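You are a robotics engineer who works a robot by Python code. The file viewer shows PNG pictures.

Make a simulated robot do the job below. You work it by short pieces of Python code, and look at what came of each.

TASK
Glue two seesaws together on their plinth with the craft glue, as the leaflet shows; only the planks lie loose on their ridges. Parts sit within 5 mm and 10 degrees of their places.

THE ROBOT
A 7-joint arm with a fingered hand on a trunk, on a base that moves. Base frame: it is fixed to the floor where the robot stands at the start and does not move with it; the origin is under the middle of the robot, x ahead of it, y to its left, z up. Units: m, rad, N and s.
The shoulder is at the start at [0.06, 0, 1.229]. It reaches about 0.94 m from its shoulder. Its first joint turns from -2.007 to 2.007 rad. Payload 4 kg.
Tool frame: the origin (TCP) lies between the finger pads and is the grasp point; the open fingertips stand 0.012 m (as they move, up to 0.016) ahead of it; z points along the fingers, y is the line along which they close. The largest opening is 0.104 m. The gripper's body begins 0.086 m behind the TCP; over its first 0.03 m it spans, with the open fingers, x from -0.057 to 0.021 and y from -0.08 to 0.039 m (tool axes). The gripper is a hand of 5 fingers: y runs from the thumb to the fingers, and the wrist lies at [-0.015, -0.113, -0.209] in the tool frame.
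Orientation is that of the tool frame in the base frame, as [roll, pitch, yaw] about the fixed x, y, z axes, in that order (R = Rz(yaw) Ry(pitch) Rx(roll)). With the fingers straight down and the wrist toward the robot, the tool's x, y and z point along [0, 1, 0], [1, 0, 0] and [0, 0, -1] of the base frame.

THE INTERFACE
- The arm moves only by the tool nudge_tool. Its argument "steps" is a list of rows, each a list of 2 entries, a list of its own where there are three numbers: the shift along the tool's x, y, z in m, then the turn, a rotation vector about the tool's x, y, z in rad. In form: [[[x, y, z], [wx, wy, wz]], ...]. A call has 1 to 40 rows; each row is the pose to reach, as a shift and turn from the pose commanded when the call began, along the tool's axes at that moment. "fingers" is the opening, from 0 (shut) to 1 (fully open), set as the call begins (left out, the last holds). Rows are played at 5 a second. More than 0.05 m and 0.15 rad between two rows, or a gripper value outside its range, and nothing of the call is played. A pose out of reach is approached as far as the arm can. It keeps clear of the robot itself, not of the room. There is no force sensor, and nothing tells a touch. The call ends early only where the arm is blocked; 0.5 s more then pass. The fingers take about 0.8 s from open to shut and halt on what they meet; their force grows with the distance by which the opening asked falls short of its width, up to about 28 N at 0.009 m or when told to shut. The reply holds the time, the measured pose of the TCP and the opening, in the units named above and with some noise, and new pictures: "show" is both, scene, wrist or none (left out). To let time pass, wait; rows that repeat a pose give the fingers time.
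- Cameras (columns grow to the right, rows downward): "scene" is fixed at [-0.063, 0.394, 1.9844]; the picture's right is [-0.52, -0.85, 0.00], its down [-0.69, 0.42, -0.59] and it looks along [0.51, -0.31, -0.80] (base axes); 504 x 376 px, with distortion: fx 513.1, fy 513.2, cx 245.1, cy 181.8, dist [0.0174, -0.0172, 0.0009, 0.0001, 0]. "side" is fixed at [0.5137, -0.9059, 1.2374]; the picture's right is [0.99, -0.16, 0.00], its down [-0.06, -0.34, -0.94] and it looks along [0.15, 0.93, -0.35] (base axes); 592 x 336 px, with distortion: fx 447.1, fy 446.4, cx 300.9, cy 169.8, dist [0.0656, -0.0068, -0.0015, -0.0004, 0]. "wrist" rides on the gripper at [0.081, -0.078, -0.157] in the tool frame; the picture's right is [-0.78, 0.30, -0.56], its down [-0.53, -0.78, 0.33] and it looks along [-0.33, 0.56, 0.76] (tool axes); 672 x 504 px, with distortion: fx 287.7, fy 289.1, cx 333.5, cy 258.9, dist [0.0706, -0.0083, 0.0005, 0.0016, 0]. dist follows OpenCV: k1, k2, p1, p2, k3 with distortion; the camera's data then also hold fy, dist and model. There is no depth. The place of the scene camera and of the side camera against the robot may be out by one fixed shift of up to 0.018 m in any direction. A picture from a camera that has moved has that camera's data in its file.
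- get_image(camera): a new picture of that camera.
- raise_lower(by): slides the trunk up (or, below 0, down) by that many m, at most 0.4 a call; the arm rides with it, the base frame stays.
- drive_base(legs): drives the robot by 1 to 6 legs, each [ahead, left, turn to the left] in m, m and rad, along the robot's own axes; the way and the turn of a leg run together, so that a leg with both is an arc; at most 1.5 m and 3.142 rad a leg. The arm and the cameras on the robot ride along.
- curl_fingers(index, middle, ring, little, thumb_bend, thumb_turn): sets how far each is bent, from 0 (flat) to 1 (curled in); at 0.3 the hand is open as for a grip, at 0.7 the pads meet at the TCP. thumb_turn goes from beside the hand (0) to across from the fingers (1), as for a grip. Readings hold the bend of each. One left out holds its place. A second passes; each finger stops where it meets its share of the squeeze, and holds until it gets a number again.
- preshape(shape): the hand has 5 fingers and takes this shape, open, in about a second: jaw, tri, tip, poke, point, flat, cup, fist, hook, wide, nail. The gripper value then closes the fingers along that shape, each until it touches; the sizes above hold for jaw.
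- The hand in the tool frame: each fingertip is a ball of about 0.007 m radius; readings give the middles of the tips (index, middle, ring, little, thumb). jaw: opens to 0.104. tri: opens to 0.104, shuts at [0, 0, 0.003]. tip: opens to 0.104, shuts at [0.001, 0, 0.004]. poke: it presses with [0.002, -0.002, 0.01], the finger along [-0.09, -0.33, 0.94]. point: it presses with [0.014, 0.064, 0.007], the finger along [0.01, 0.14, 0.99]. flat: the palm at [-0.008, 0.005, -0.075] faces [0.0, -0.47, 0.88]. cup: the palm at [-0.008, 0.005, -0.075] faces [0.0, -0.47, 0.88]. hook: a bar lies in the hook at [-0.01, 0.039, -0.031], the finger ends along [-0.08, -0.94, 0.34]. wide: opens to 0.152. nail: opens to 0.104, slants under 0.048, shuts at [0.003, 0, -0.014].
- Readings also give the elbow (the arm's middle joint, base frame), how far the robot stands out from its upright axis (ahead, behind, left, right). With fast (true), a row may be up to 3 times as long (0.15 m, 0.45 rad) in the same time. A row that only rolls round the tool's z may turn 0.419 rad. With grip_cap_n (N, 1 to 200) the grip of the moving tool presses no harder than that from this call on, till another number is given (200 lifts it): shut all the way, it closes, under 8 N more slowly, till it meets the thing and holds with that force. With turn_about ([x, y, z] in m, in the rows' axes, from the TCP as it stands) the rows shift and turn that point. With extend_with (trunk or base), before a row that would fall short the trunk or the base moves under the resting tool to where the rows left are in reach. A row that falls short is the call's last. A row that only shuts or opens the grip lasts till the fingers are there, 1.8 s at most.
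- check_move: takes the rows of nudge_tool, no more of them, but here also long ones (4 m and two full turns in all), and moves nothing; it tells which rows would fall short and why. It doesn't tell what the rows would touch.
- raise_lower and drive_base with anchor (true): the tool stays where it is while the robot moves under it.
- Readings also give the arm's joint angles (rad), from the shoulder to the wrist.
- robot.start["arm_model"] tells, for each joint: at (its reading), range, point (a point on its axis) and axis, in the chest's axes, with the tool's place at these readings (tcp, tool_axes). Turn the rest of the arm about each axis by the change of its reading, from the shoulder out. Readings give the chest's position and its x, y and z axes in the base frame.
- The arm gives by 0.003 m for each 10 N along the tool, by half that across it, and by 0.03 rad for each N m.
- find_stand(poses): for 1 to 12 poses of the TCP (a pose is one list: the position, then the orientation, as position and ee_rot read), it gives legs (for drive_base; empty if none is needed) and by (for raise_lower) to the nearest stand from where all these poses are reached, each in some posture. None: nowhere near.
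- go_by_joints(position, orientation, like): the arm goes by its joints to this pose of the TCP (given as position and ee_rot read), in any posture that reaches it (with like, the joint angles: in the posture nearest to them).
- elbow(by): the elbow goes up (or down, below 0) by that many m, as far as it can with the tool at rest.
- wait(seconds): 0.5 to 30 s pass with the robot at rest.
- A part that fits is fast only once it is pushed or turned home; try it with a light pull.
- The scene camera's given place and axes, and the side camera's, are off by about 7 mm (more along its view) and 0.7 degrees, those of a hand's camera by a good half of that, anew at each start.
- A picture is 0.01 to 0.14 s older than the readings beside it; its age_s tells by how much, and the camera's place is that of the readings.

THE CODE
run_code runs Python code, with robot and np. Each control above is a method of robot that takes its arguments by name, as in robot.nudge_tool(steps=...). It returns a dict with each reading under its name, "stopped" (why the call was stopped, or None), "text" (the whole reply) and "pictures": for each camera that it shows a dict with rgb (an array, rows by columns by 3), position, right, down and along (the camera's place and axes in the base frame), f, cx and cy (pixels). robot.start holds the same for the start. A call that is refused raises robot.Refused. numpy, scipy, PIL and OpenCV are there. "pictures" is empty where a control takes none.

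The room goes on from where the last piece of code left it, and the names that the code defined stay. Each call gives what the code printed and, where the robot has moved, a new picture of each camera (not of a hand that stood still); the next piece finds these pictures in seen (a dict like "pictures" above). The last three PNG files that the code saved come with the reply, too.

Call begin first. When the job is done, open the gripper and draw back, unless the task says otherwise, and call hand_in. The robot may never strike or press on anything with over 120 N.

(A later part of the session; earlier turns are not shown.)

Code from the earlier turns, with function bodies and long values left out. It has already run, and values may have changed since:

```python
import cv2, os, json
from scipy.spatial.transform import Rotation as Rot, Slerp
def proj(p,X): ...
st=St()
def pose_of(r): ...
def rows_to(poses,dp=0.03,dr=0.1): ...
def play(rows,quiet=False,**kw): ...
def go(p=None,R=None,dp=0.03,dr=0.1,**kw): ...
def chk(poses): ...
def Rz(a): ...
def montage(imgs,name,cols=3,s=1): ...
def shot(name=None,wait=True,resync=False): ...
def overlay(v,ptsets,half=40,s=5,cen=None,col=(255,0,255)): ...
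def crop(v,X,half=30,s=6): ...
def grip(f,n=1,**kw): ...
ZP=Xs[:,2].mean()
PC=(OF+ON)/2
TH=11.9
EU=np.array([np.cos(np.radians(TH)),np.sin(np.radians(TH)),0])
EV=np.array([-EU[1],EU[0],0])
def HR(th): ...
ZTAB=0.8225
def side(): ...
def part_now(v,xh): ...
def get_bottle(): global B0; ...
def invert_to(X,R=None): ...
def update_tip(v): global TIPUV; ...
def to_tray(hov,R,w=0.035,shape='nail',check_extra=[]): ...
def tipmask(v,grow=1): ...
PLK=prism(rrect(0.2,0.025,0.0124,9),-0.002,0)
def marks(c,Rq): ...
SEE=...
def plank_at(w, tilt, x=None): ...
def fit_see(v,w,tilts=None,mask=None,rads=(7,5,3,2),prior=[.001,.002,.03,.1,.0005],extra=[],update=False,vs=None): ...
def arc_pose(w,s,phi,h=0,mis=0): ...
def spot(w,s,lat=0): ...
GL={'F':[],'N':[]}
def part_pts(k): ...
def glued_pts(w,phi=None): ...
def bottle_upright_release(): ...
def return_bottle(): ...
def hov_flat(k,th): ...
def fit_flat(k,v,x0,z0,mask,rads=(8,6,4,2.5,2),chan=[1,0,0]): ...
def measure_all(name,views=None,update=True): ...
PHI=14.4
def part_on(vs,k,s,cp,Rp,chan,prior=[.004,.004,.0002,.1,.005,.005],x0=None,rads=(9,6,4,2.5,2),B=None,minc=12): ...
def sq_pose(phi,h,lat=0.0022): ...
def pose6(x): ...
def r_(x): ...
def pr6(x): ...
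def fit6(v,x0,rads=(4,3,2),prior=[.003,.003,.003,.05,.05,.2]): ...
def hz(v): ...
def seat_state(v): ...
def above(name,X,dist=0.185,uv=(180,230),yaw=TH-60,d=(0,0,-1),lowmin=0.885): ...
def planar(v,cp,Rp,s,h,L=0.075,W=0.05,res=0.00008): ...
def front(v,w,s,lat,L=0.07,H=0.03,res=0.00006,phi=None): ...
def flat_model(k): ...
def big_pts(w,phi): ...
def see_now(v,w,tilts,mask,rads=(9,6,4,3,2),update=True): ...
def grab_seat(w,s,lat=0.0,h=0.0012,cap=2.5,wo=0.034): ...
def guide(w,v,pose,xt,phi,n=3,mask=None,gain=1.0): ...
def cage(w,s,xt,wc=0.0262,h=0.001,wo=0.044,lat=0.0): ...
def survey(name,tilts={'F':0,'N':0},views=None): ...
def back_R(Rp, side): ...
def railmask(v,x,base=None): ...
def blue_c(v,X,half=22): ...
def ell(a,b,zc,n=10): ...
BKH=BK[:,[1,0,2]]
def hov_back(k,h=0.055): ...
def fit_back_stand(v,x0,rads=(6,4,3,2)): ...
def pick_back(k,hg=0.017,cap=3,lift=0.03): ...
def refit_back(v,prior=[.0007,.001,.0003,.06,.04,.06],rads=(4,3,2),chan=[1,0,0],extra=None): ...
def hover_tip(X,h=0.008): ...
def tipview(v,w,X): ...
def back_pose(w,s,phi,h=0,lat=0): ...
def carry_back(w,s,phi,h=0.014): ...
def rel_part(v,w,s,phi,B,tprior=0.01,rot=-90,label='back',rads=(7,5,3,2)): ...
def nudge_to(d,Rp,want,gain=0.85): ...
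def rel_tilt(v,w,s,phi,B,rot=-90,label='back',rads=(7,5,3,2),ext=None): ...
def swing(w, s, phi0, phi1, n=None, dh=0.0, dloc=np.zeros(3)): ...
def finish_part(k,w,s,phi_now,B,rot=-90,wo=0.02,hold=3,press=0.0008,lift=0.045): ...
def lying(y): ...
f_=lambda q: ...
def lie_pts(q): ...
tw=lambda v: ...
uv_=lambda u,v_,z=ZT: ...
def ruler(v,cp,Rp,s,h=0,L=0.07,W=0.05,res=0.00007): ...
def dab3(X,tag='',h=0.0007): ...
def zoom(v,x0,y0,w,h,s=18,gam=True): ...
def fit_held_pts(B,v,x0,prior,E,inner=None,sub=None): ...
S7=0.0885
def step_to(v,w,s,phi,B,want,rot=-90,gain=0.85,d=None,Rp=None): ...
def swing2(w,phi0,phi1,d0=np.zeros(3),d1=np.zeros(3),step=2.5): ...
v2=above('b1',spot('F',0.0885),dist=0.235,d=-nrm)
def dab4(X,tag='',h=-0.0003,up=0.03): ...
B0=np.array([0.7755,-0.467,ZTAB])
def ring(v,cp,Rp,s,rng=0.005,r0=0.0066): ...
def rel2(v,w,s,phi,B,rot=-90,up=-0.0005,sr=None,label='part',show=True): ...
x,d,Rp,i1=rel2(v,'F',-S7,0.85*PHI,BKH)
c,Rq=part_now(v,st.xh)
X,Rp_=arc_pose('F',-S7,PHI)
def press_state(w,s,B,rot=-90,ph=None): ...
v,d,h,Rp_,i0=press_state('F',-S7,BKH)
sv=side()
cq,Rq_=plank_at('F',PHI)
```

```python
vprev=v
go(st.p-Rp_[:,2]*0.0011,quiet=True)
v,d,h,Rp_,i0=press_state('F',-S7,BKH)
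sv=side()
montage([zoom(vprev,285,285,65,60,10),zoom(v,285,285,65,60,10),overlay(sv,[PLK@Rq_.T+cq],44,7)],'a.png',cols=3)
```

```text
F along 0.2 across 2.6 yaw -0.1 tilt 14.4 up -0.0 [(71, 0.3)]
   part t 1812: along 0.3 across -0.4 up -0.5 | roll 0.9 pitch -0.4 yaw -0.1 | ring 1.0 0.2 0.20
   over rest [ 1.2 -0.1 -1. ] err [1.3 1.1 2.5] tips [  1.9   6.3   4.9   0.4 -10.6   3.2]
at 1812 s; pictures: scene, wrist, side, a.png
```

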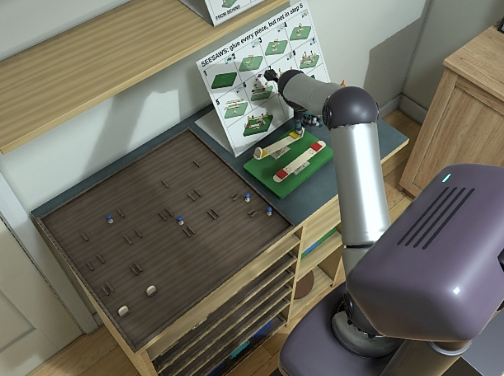

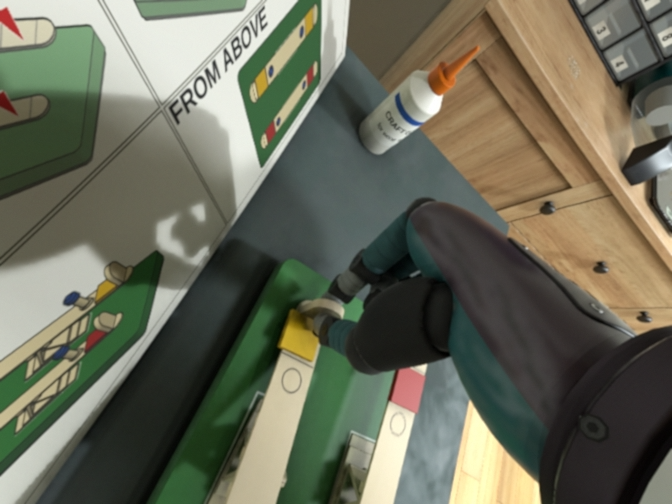

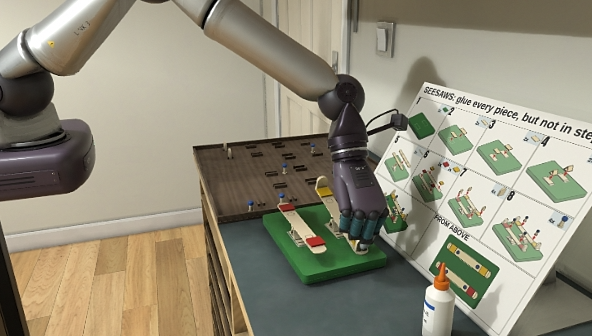

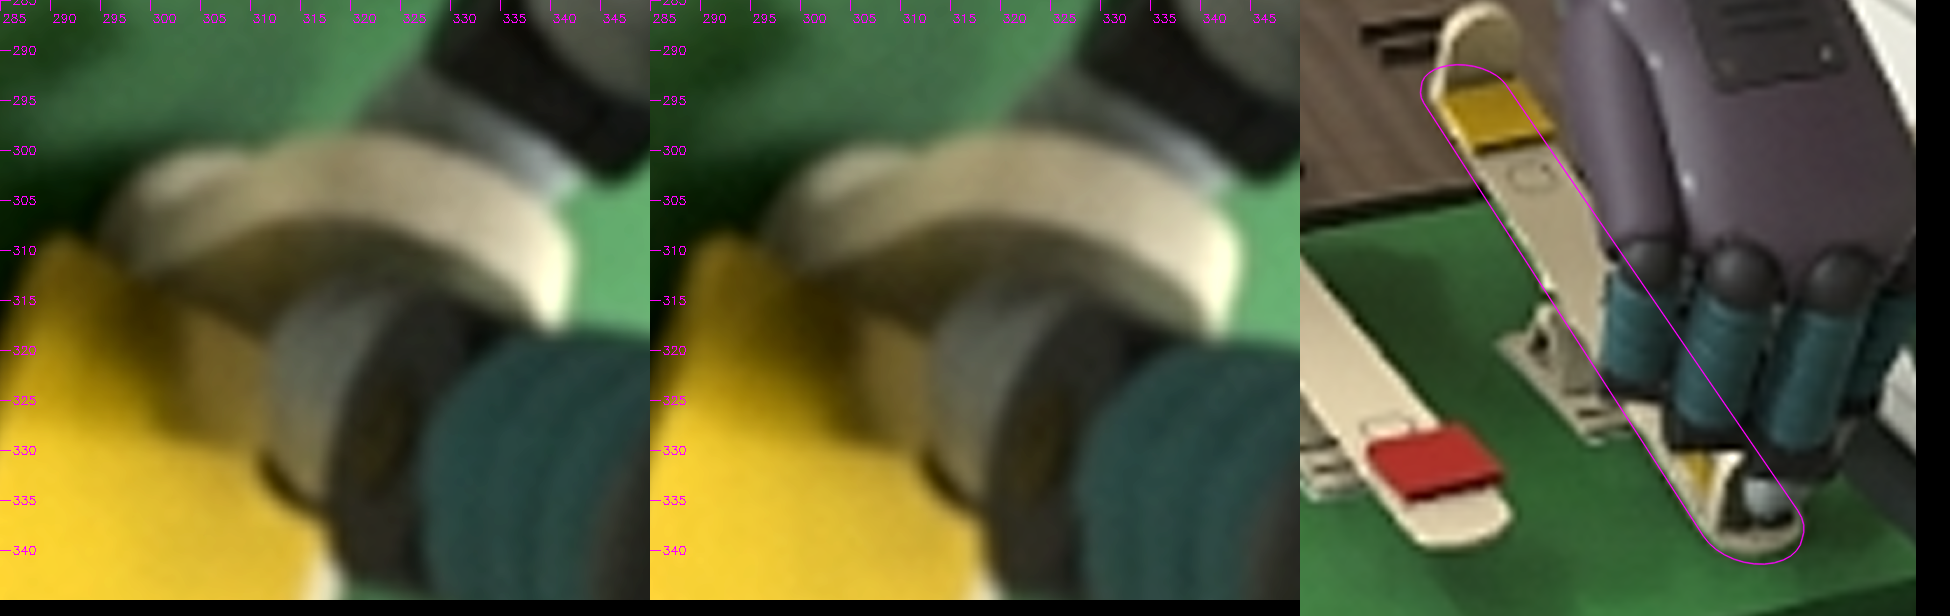

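```python
st.last=robot.wait(seconds=30); va=shot(wait=False); sa=side()
grip(0.014/0.104); st.last=robot.wait(seconds=0.7); vb=shot(wait=False); sb=side()
montage([zoom(va,285,285,65,60,9),zoom(vb,285,285,65,60,9),overlay(sb,[PLK@Rq_.T+cq],44,7)],'a.png',cols=3)
```

```text
at 1844 s; pictures: scene, wrist, side, a.png
```

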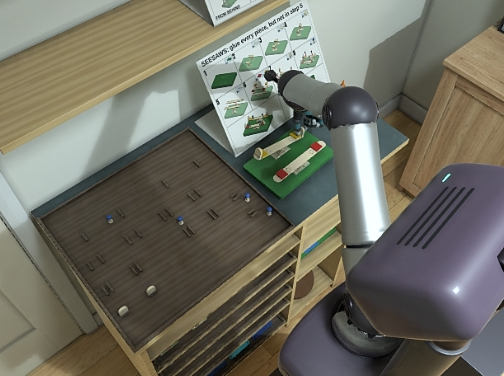

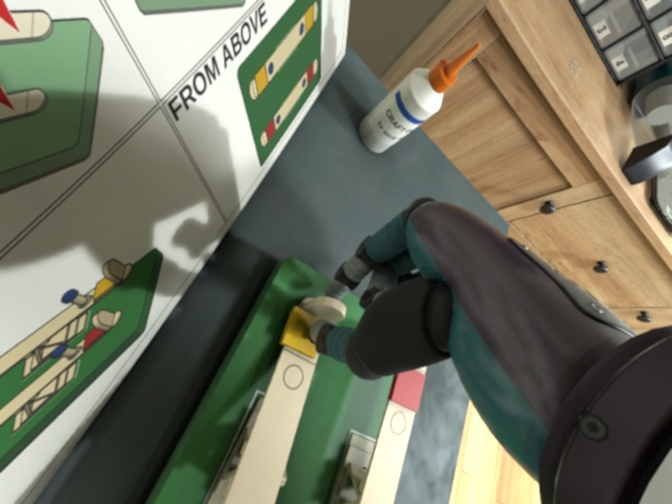

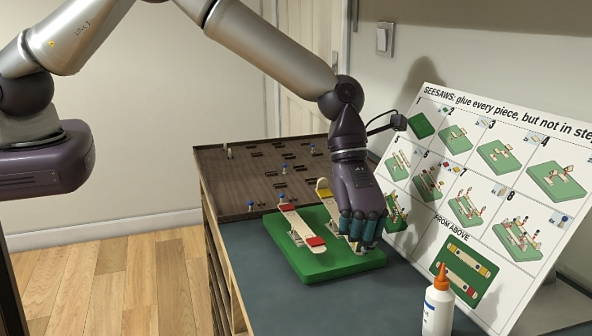

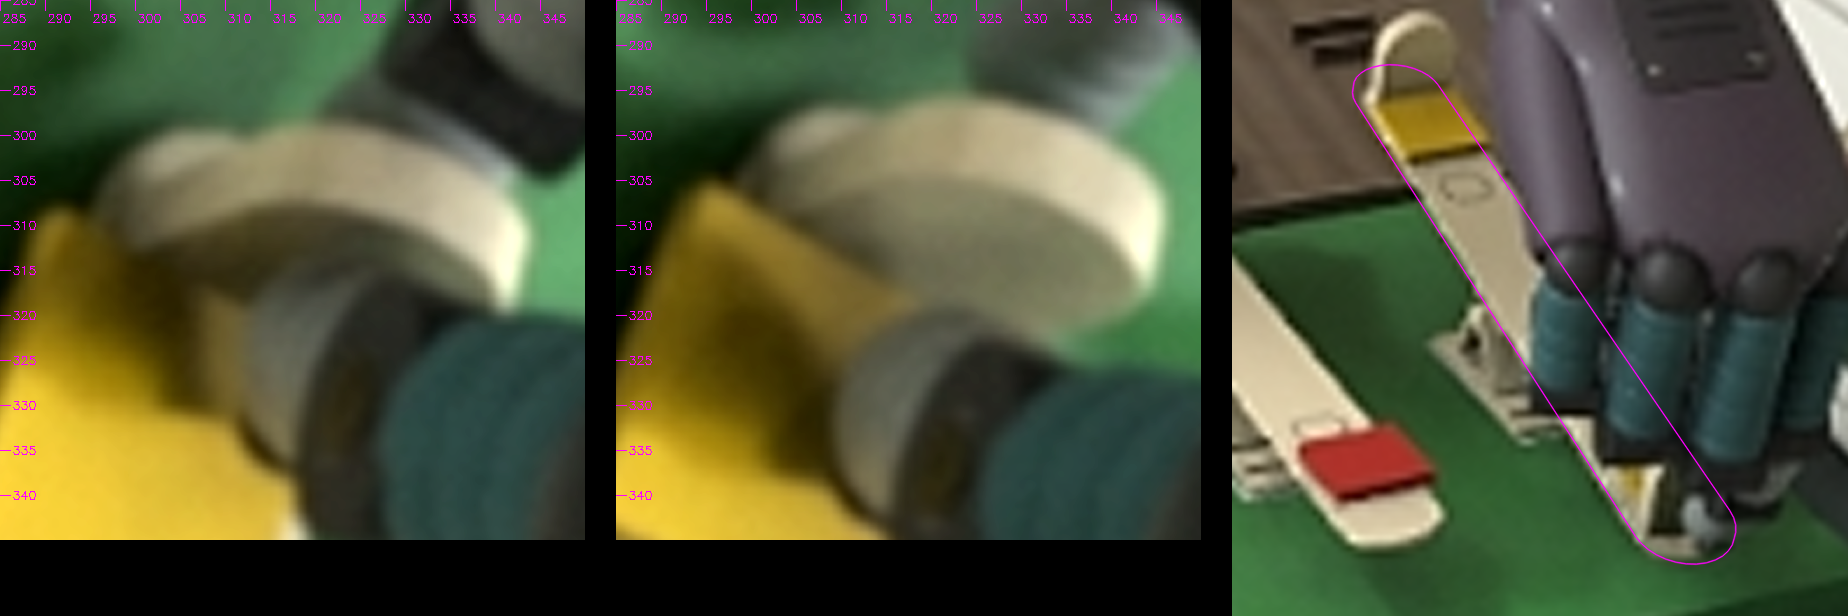

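```python
grip(0.022/0.104)
go(st.p+0.02*Rp_[:,2]+0.002*EV*0,dp=0.004,quiet=True); go(st.p+[0,0,0.045],dp=0.01,quiet=True); st.last=robot.wait(seconds=2); v1=shot(resync=True)
GL['F'].append(('kC',-0.0882))
sv=side()
montage([crop(v1,spot('F',-0.085),60,5),overlay(sv,[PLK@plank_at('F',ph)[1].T+plank_at('F',ph)[0] for ph in (0,PHI)],44,7)],'a.png',cols=2)
```

```text
at 1851 s; pictures: scene, wrist, side, a.png
```

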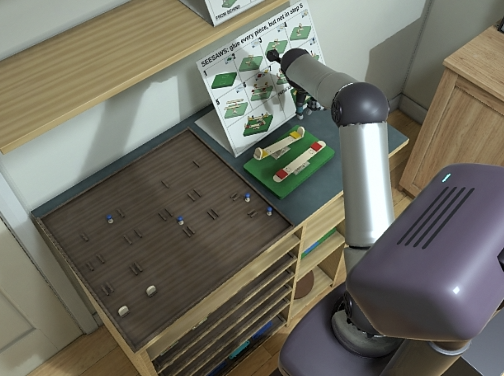

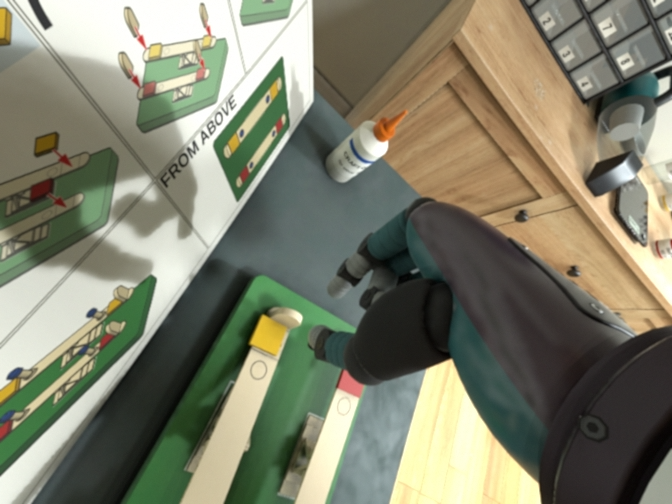

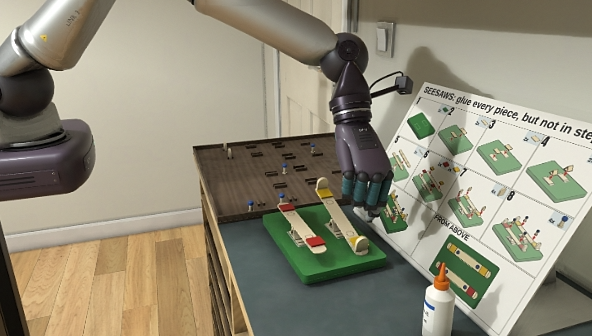

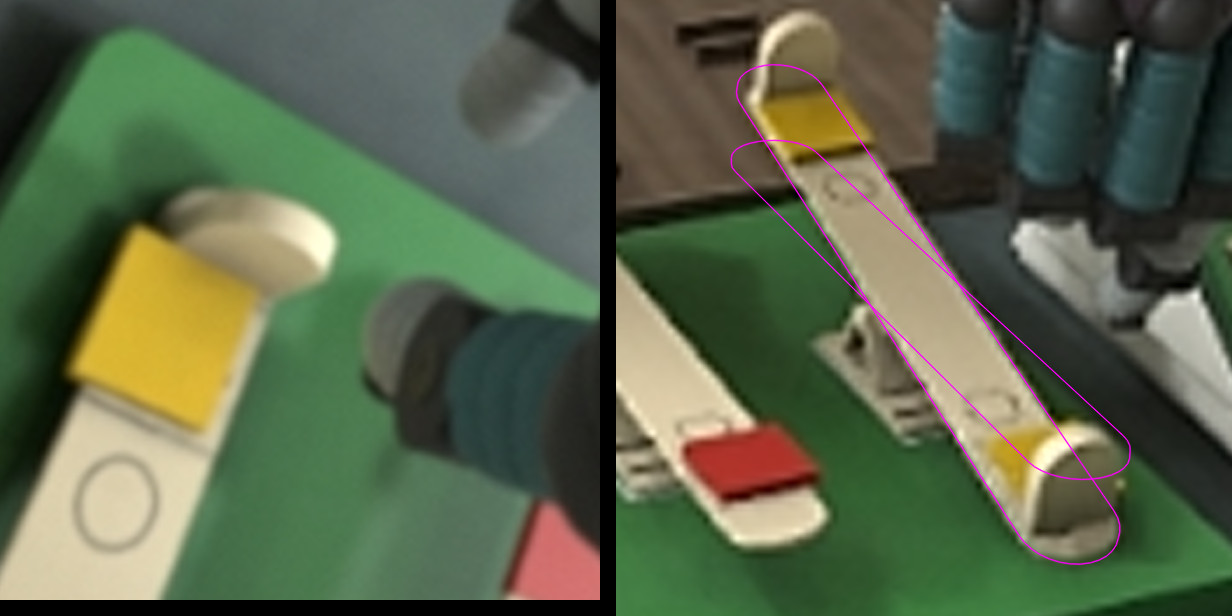

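```python
SEE['F']['x'][3]=np.radians(13.5); cp,Rp=plank_at('F',13.5)
go(st.p+[-0.02,0,0.05],quiet=True)
v2=above('b2',spot('F',-0.0885),dist=0.25,d=-Rp[:,2],yaw=TH-20,uv=(200,200),lowmin=0.925); v2['mask']=tipmask(v2); print(st.last['joint angles'])
x,(cp,Rp)=fit_see(v2,'F',tilts=(13.5,),mask=tipmask(v2),extra=big_pts('F',13.5),prior=[.002,.003,.03,.02,.0003],update=False)
print('cam in plank',Rp.T@(v2['position']-cp), ring(v2,cp,Rp,-0.046), ring(v2,cp,Rp,0.046))
montage([overlay(v2,[PLK@Rp.T+cp],130,3),ruler(v2,cp,Rp,-0.08,h=0,L=0.05,W=0.04,res=0.00007)],'a.png',cols=2)
```

```text
b2 low 0.897 leaflet 0.653 bottle 0.025
Traceback (most recent call last):
  File "code242", line 3, in <module>
    v2=above('b2',spot('F',-0.0885),dist=0.25,d=-Rp[:,2],yaw=TH-20,uv=(200,200),lowmin=0.925); v2['mask']=tipmask(v2); print(st.last['joint angles'])
  File "code162", line 5, in above
    print(name,'low',round(low,3),'leaflet',round(far,3),'bottle',round(db,3)); assert low>lowmin and far<0.725 and (db>0.05 or low>0.94)
                                                                                       ^^^^^^^^^^^^^^^^^^^^^^^^^^^^^^^^^^^^^^^^^^^^^^^^^^
AssertionError
at 1852 s; pictures: scene, wrist, side
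```

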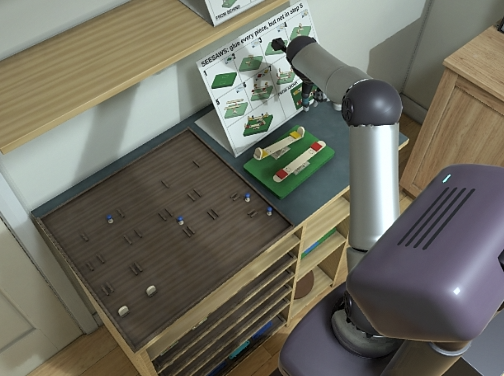

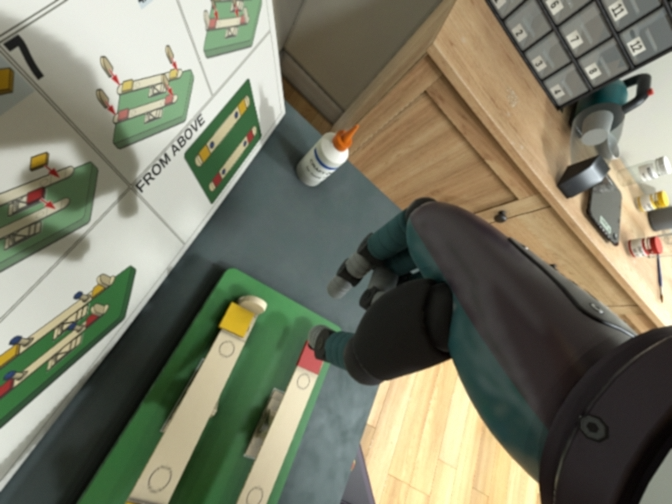

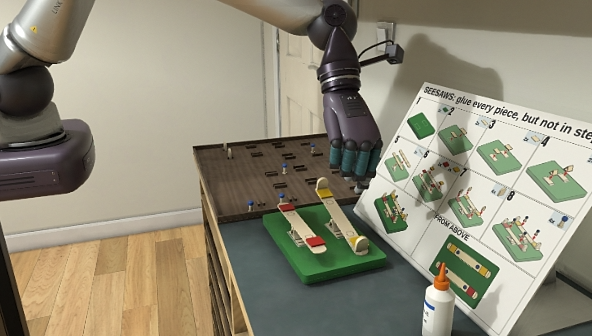

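```python
v2=above('b2',spot('F',-0.03),dist=0.255,lowmin=0.93); v2['mask']=tipmask(v2); print(st.last['joint angles'])
x,(cp,Rp)=fit_see(v2,'F',tilts=(13.5,),mask=tipmask(v2),extra=big_pts('F',13.5),prior=[.002,.003,.03,.02,.0003],update=False)
xn,(cn,Rn)=fit_see(v2,'N',tilts=(0,),mask=tipmask(v2),extra=big_pts('N',0),prior=[.002,.003,.03,.02,.0003],update=False)
print('cam in plank',Rp.T@(v2['position']-cp), ring(v2,cp,Rp,-0.046), ring(v2,cp,Rp,0.046),ring(v2,cn,Rn,0.046))
PLN=np.array([np.r_[PC[:2],ZP]+a*EV+b*EU for a in(-.115,.115) for b in (-.075,.075)])
montage([overlay(v2,[PLK@Rp.T+cp,PLK@Rn.T+cn,PLN],160,3)],'a.png',cols=1)
montage([ruler(v2,cp,Rp,-0.08,h=0,L=0.05,W=0.04,res=0.00007),ruler(v2,cp,Rp,0.0,h=0,L=0.05,W=0.04,res=0.00007)],'b.png',cols=2)
```

```text
b2 low 0.953 leaflet 0.548 bottle 0.133
[0.986, 0.846, 0.572, 1.26, 2.445, -1.058, -2.454]
F along 0.1 across 2.4 yaw -0.5 tilt 13.6 up 0.2 [(204, 0.09)]
N along -1.3 across 0.6 yaw 0.0 tilt -0.6 up -0.7 [(214, 0.22)]
cam in plank [ 0.0307 -0.0002  0.2432] (np.float64(-0.001400000000000002), np.float64(-0.0003999999999999993), 0.14825400710105896) (np.float64(-0.001800000000000003), np.float64(-0.0003999999999999993), 0.22936517000198364) (np.float64(-0.00020000000000000052), np.float64(1.734723475976807e-18), 0.12757806479930878)
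at 1854 s; pictures: scene, wrist, side, a.png, b.png
```

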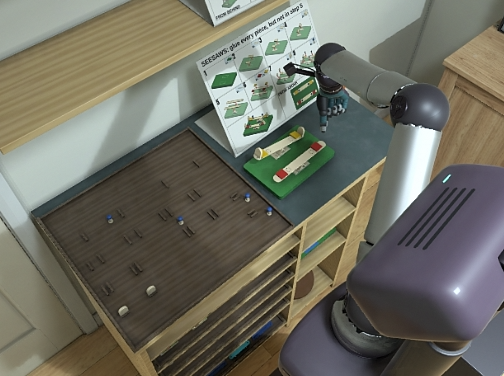

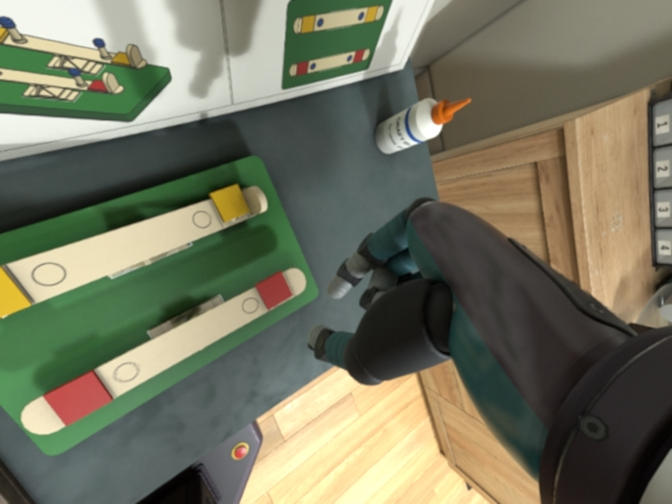

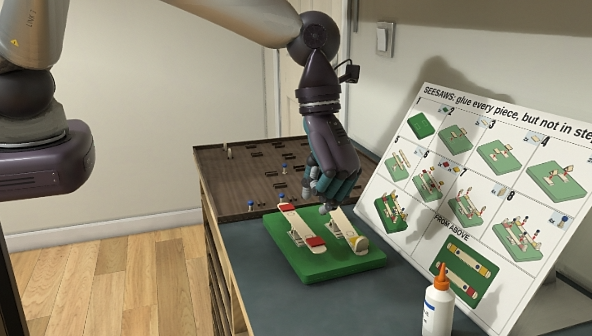

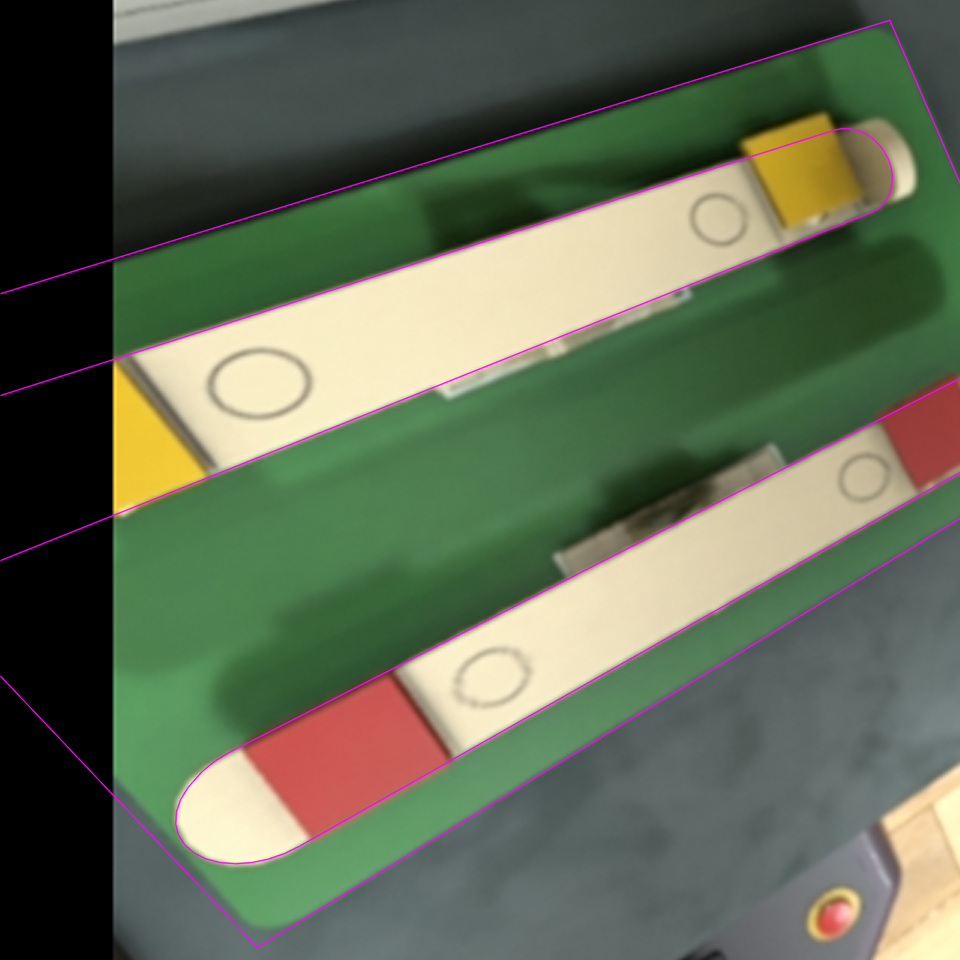

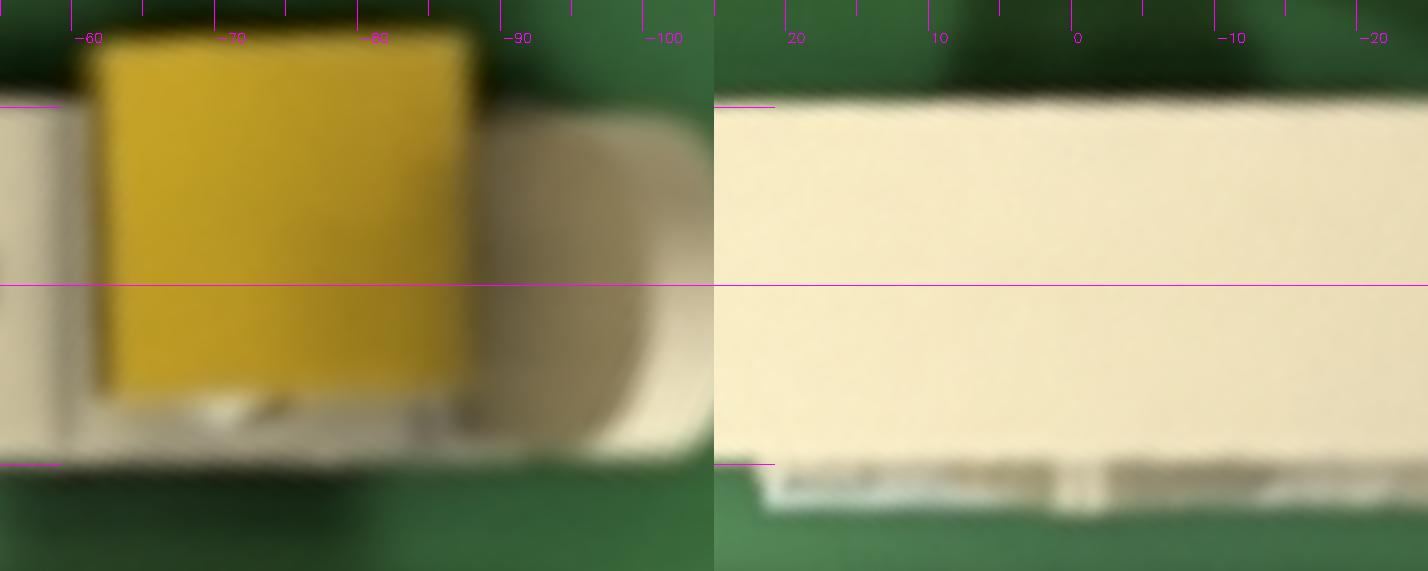

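```python
SEE['F']['x'][:]=[-0.0013,0.0027,np.radians(-0.5),np.radians(13.6),0]; SEE['N']['x'][:]=[-0.0013,0.0007,0,0,0]
DB=0.0065
def ret_bottle():
    global B0
    B0=np.array([0.787,-0.463,ZTAB]); im=return_bottle(); B0=np.array([0.784,-0.4635,ZTAB]); return im
X=spot('N',-0.0875,DB)
i0=get_bottle()
v=invert_to(X); update_tip(v); v=hover_tip(X,0.007)
montage([i0,tipview(v,'N',X),crop(side(),X,25,12)],'a.png',cols=3,s=0.85)
```

```text
would fall short: row 9, 10, 11 (row 9: joint 6, 7 at its end (1 is at the shoulder); short by 0.015 m and 0.332 rad; another posture of the arm reaches the last pose; with extend_with the robot looks for a place from which the rows are in reach)
Traceback (most recent call last):
  File "code244", line 7, in <module>
    i0=get_bottle()
  File "code64", line 9, in get_bottle
    c=chk(pre+rest); print(c.split('\n')[0]); assert c.startswith('every')
                                                     ~~~~~~~~~~~~^^^^^^^^^
AssertionError
at 1854 s; pictures: scene, wrist, side
```

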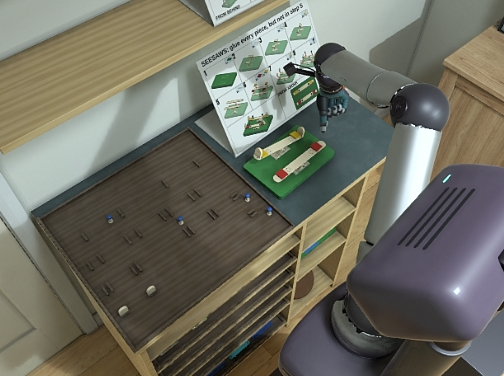

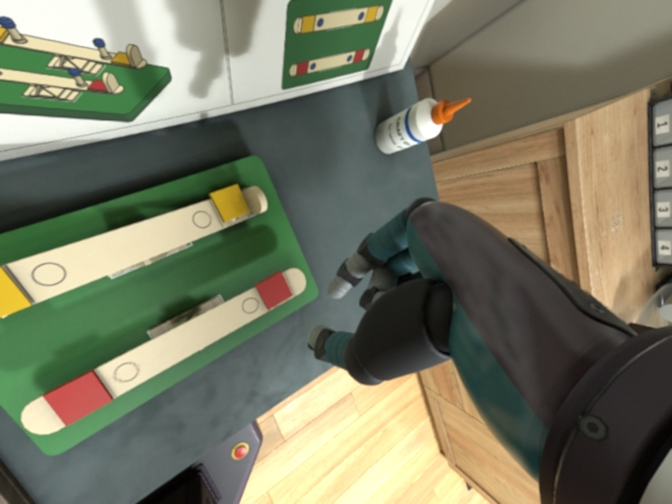

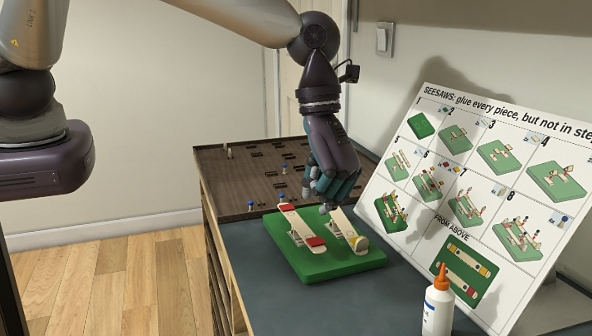

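```python
pS=np.array([0.55,-0.12,1.06]); RS=HR(10)
path=[(st.p+[0,0,0.04],st.R),(pS,RS)]; print(chk(path).split('\n')[0]); r=play(rows_to(path,0.04,0.14)); print(r['joint angles'])
def unflip():
    q=st.last['joint angles']
    if q[4]>0.7:
        r=robot.go_by_joints(position=[float(a) for a in pS],orientation=[float(a) for a in Rot.from_matrix(RS).as_euler('xyz')],like=[0.35,0.45,0.0,1.8,-1.3,0.1,0.9]); st.last=r
        st.p,st.R=pose_of(r); print(r['stopped'],r['joint angles'],r['position'],r['clock'])
unflip()
```

```text
every row is in reach
t 1857.5 pos [ 0.5501 -0.1178  1.0607] err mm [0.1 2.2 0.7] rot 0.0085 w 0.0184
[1.845, 0.909, 1.801, 2.042, 2.072, -0.824, -2.826]
None [-0.351, 0.108, -1.021, 2.039, -2.332, -0.663, 1.934] [0.5498, -0.1188, 1.0601] 1866.7
at 1867 s; pictures: scene, wrist, side
```

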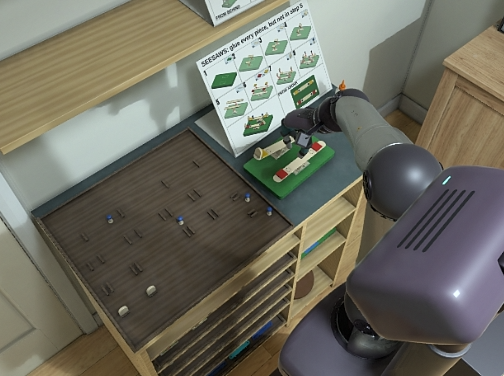

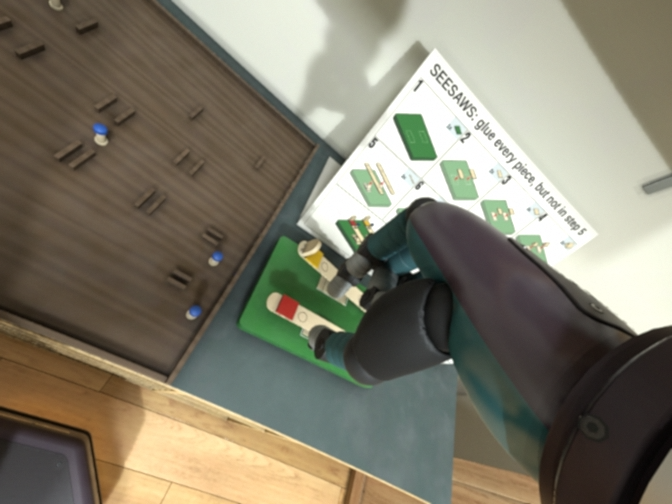

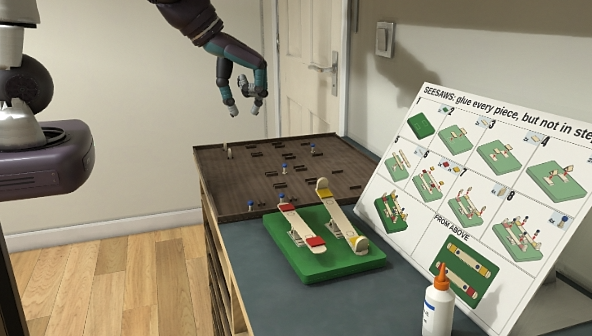

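```python
X=spot('N',-0.0875,DB)
i0=get_bottle(); print(st.last['joint angles'])
v=invert_to(X); update_tip(v); v=hover_tip(X,0.007)
montage([i0,tipview(v,'N',X),crop(side(),X,25,12)],'a.png',cols=3,s=0.85)
```

```text
every row is in reach
t 1871.3 pos [ 0.656  -0.5255  0.9784] err mm [-1.  -2.7 -1.3] rot 0.0025 w 0.0185
bottle [ 0.7766 -0.4657  0.8224] [ 0.0011  0.0013 -0.0001] 0.25846465696989895
w 0.0299 prior tip [ 0.0596 -0.002  -0.0117] fit (array([ 0.0583, -0.0025, -0.0166]), array([ 0.9599, -0.0338, -0.2782]), 0.2071982517386477)
[0.833, 1.351, -0.354, 1.049, -0.693, -0.958, 2.201]
t 1887.5 pos [ 0.6961 -0.2996  0.9862] err mm [0.  3.  1.2] rot 0.0039 w 0.0283
[0.368, 1.093, -0.983, 1.538, -1.063, -1.724, -0.328] [0.4575, -0.0763, 1.2552]
tip-X [-0.3  0.4  6.4]
at 1891 s; pictures: scene, wrist, side, a.png
```

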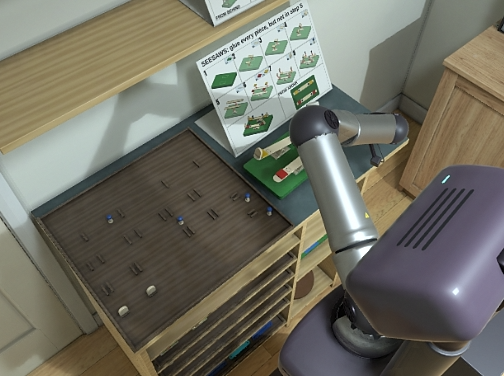

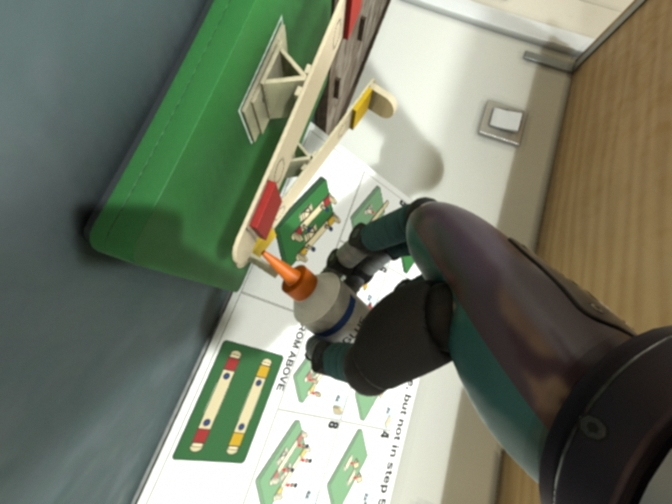

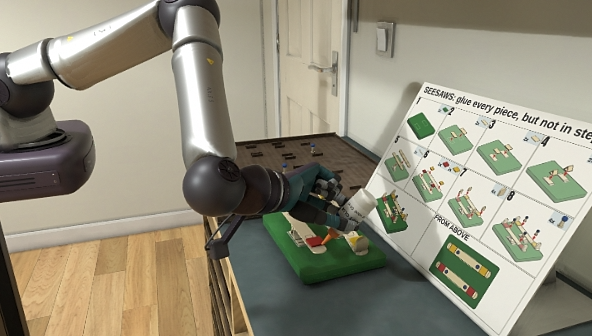

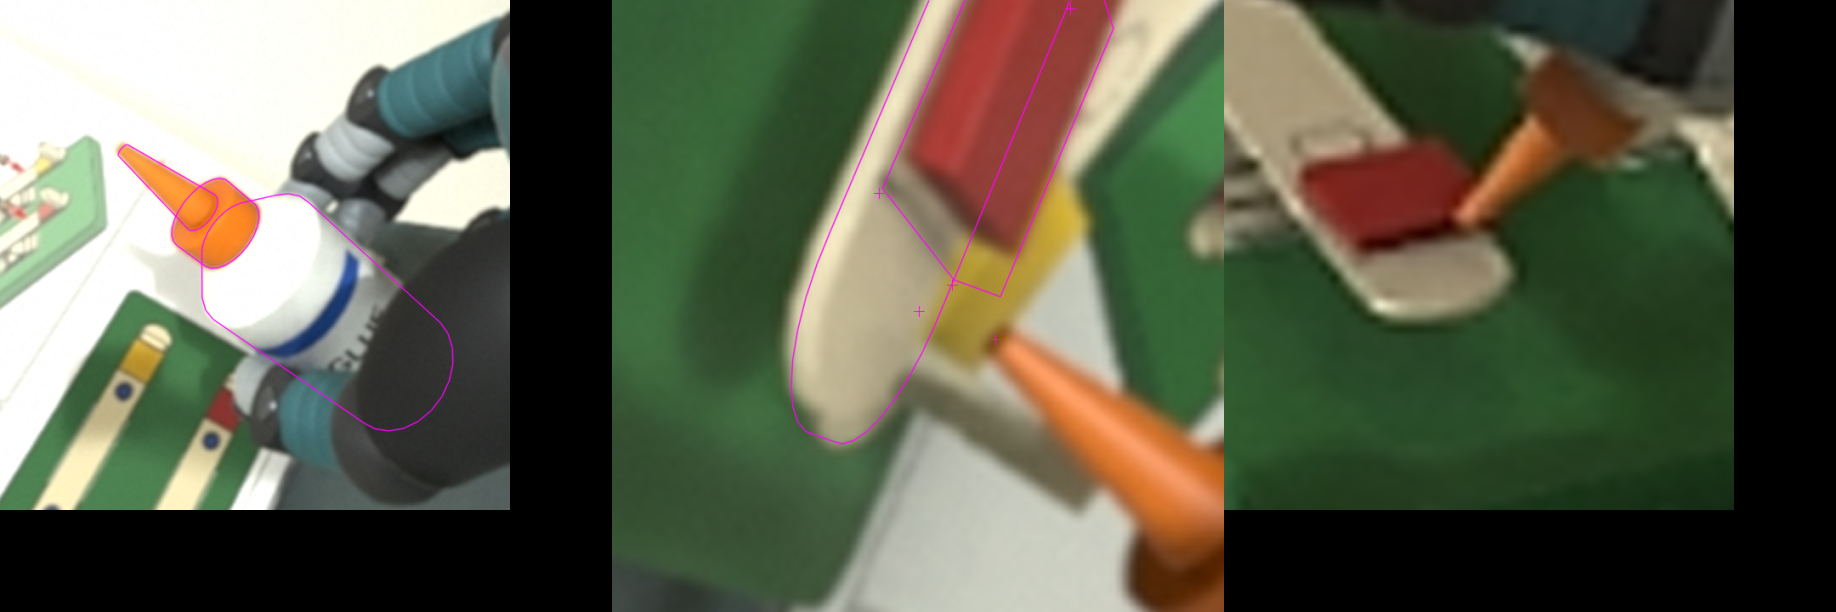

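```python
X=spot('N',-0.0875,0.0045)
ims,v=dab4(X,'kNR',h=0.0)
montage(ims,'a.png',cols=3)
```

```text
dab kNR 1894.7 off mm [ 0.7 -0.7 -2.1]
at 1897 s; pictures: scene, wrist, side, a.png
```

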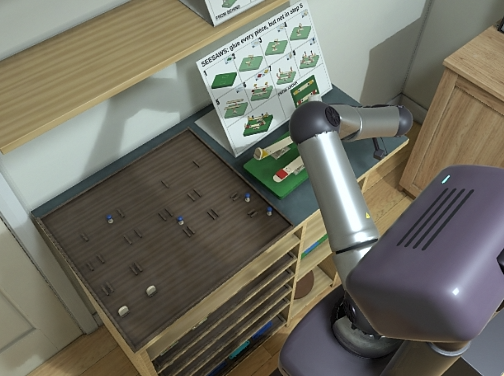

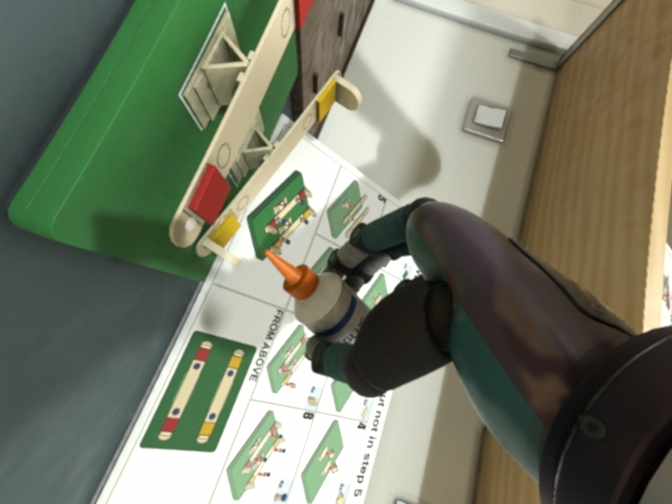

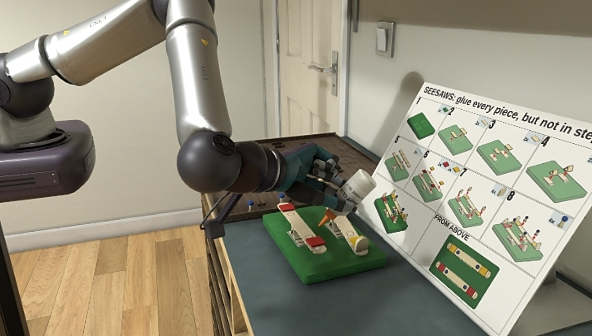

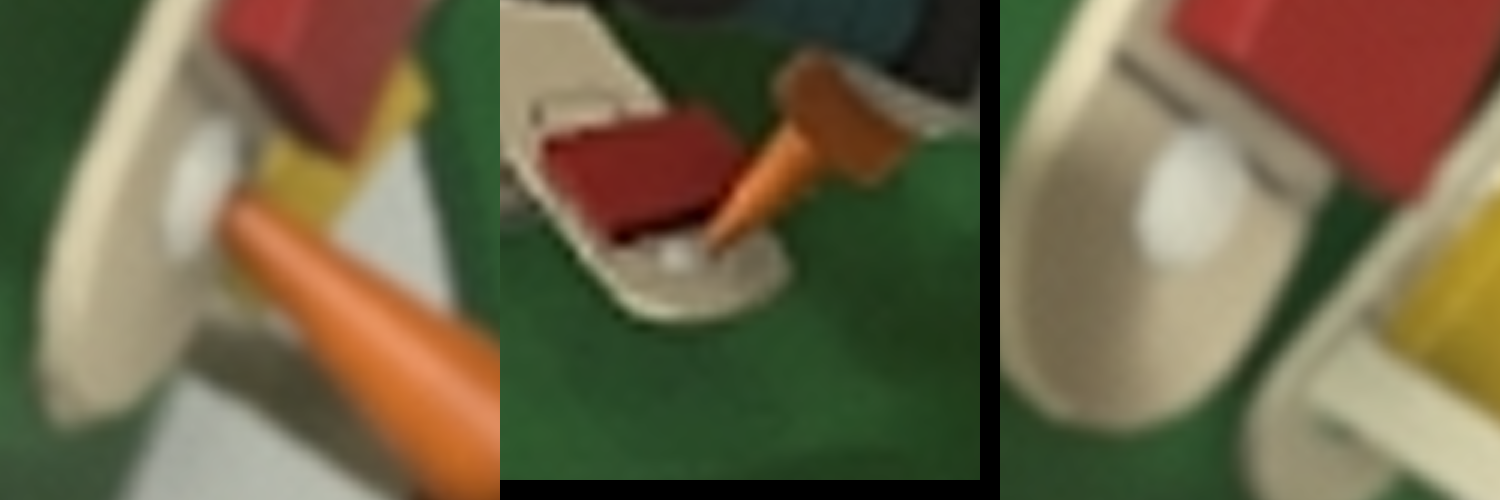

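```python
i0=ret_bottle(); print(st.last['joint angles'])
hv,Rh=hov_back('kB'); to_tray(hv,Rh,w=0.024,shape='tip',check_extra=[(hv-[0,0,0.04],Rh)]); assert st.ok; print(st.last['joint angles'])
ims=pick_back('kB',hg=0.017,cap=3,lift=0.03)
v=shot(wait=False)
montage([cv2.resize(i0,(400,400))]+ims+[zoom(v,295,290,57,45,7)],'a.png',cols=3)
```

```text
base [ 0.7886 -0.4632  0.8341] axis [-0.1094 -0.0331  0.9934] e 0.22559075220488722
now [ 0.7859 -0.4639  0.8287] [-0.0155 -0.0057  0.9999]
0.0065153876848519695 0.008782574367664197
bottle at [ 0.7822 -0.4632  0.8223] [-0.001  -0.0009  1.    ] 0.2950075573340811 t 1908.3
[1.054, 1.136, -0.244, 1.225, -0.958, -1.03, 2.225]
[-1.356, 0.817, -0.874, 1.965, 0.993, 0.154, -0.119]
kB seen [ 0.8 -0.8] 9.3 [(22, 0.13)]
open: base in tool [ 0.4 -0.7 21.3] [(35, 0.12)]
closed w 0.0008 tips [ 1.   7.5  3.4  0.3 -9.2  3.6] base z 21.4
held t 1922.2 [ 0.5 -1.6 21.4] [ 4.5 -0.1 -0.4] [(21, 0.1)] tips [ 1.   7.5  3.4  0.3 -9.2  3.6]
at 1922 s; pictures: scene, wrist, side, a.png
```

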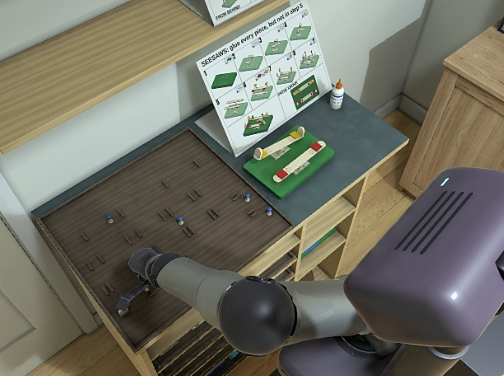

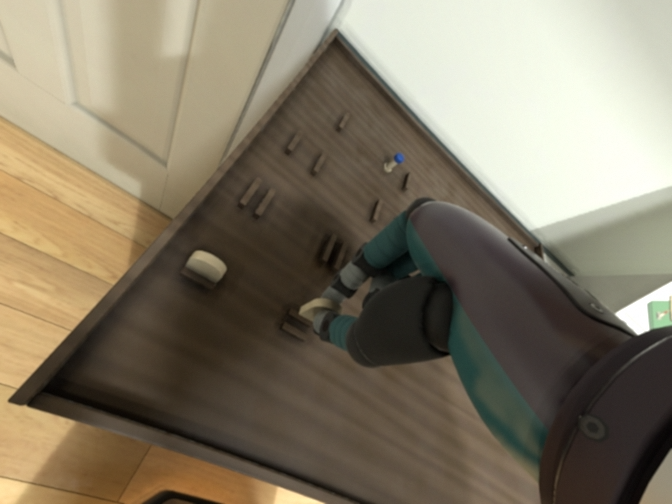

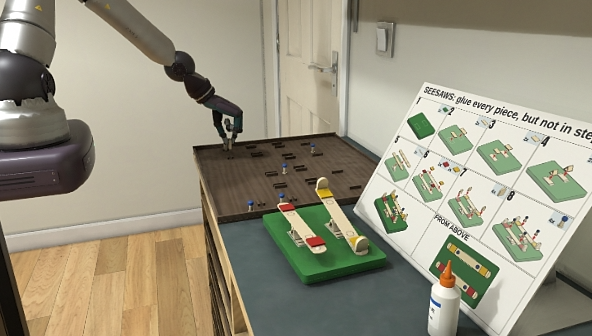

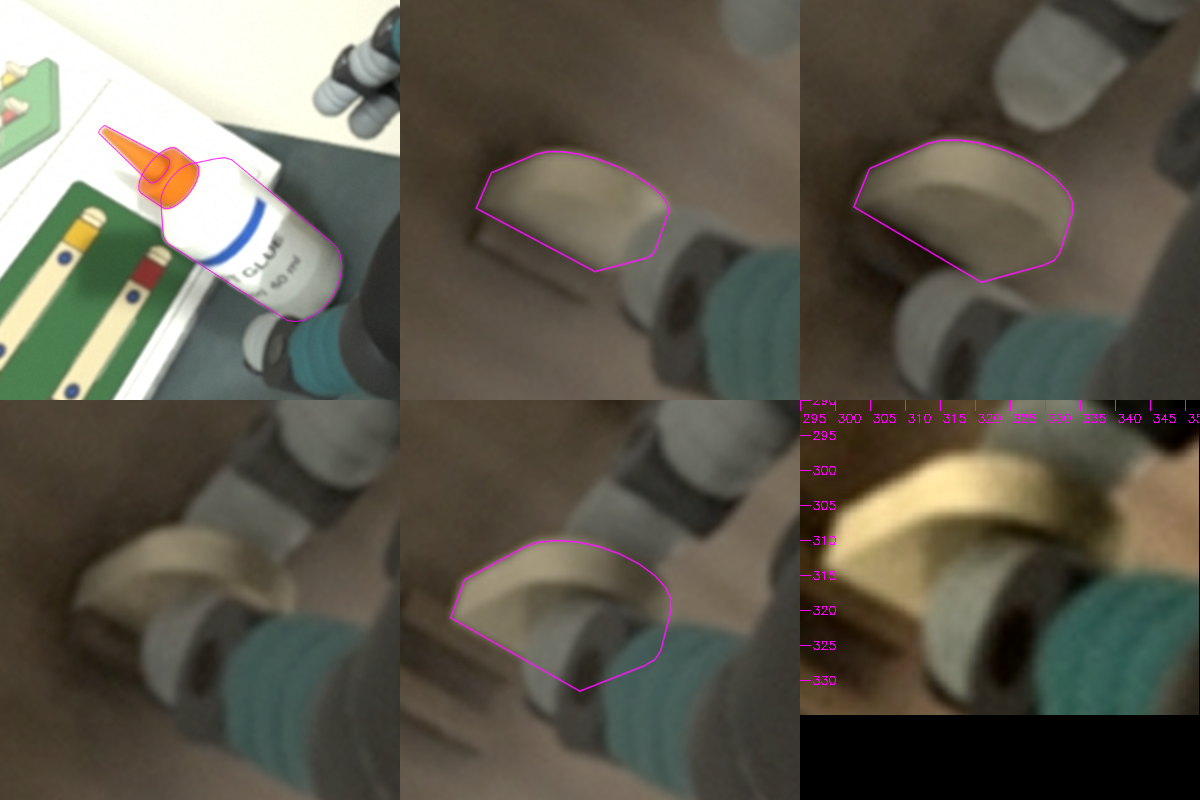

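```python
def carry2(w,s,phi,h=0.016,pose=None,zc=0.96):
    pose=back_pose if pose is None else pose
    pA_,RA_=pose(w,s,phi,h); ph1=-np.sign(s)*PHI
    poses=[(np.r_[st.p[:2],0.94],st.R),(np.r_[pA_[:2],zc],RA_),(pA_,RA_)]+[pose(w,s,ph,0) for ph in (phi,(phi+ph1)/2,ph1)]
    c_=chk(poses); assert c_.startswith('every'),c_
    rows=rows_to(poses[:2],0.045,0.14); sp,sR=st.p,st.R; st.p,st.R=poses[1]; rows+=rows_to([poses[2]],0.015); st.p,st.R=sp,sR
    r=play(rows,quiet=True); assert st.ok; print(r['joint angles']); return shot(resync=True)
SEE['N']['x'][3]=0; SN=-0.0873
v=carry2('N',SN-0.001,0,h=0.02)
xh,rms,M=refit_back(v); st.xh=xh
x,d,Rp,im=rel2(v,'N',SN,0,BKH)
sv=side(); cq,Rq_=plank_at('N',0); c,Rq=part_now(v,st.xh)
montage([im,zoom(v,290,285,65,55,10),overlay(sv,[PLK@Rq_.T+cq,BKH@Rq.T+c],44,7)],'a.png',cols=3)
```

```text
[-0.258, 1.274, -1.319, 1.6, 0.962, 0.641, 0.466]
in hand [ 0.8 -1.6 21.4] [ 6.2  0.8 -0. ] [(22, 0.14)] tips [ 1.   7.5  3.4  0.5 -9.3  1.9]
N along -1.4 across 1.4 yaw -0.4 tilt 0.0 up -0.0 [(98, 0.25)]
   part t 1928: along -1.9 across 2.6 up 21.0 | roll -0.9 pitch -1.6 yaw 0.4 | ring 0.6 0.0 0.17
at 1928 s; pictures: scene, wrist, side, a.png
```

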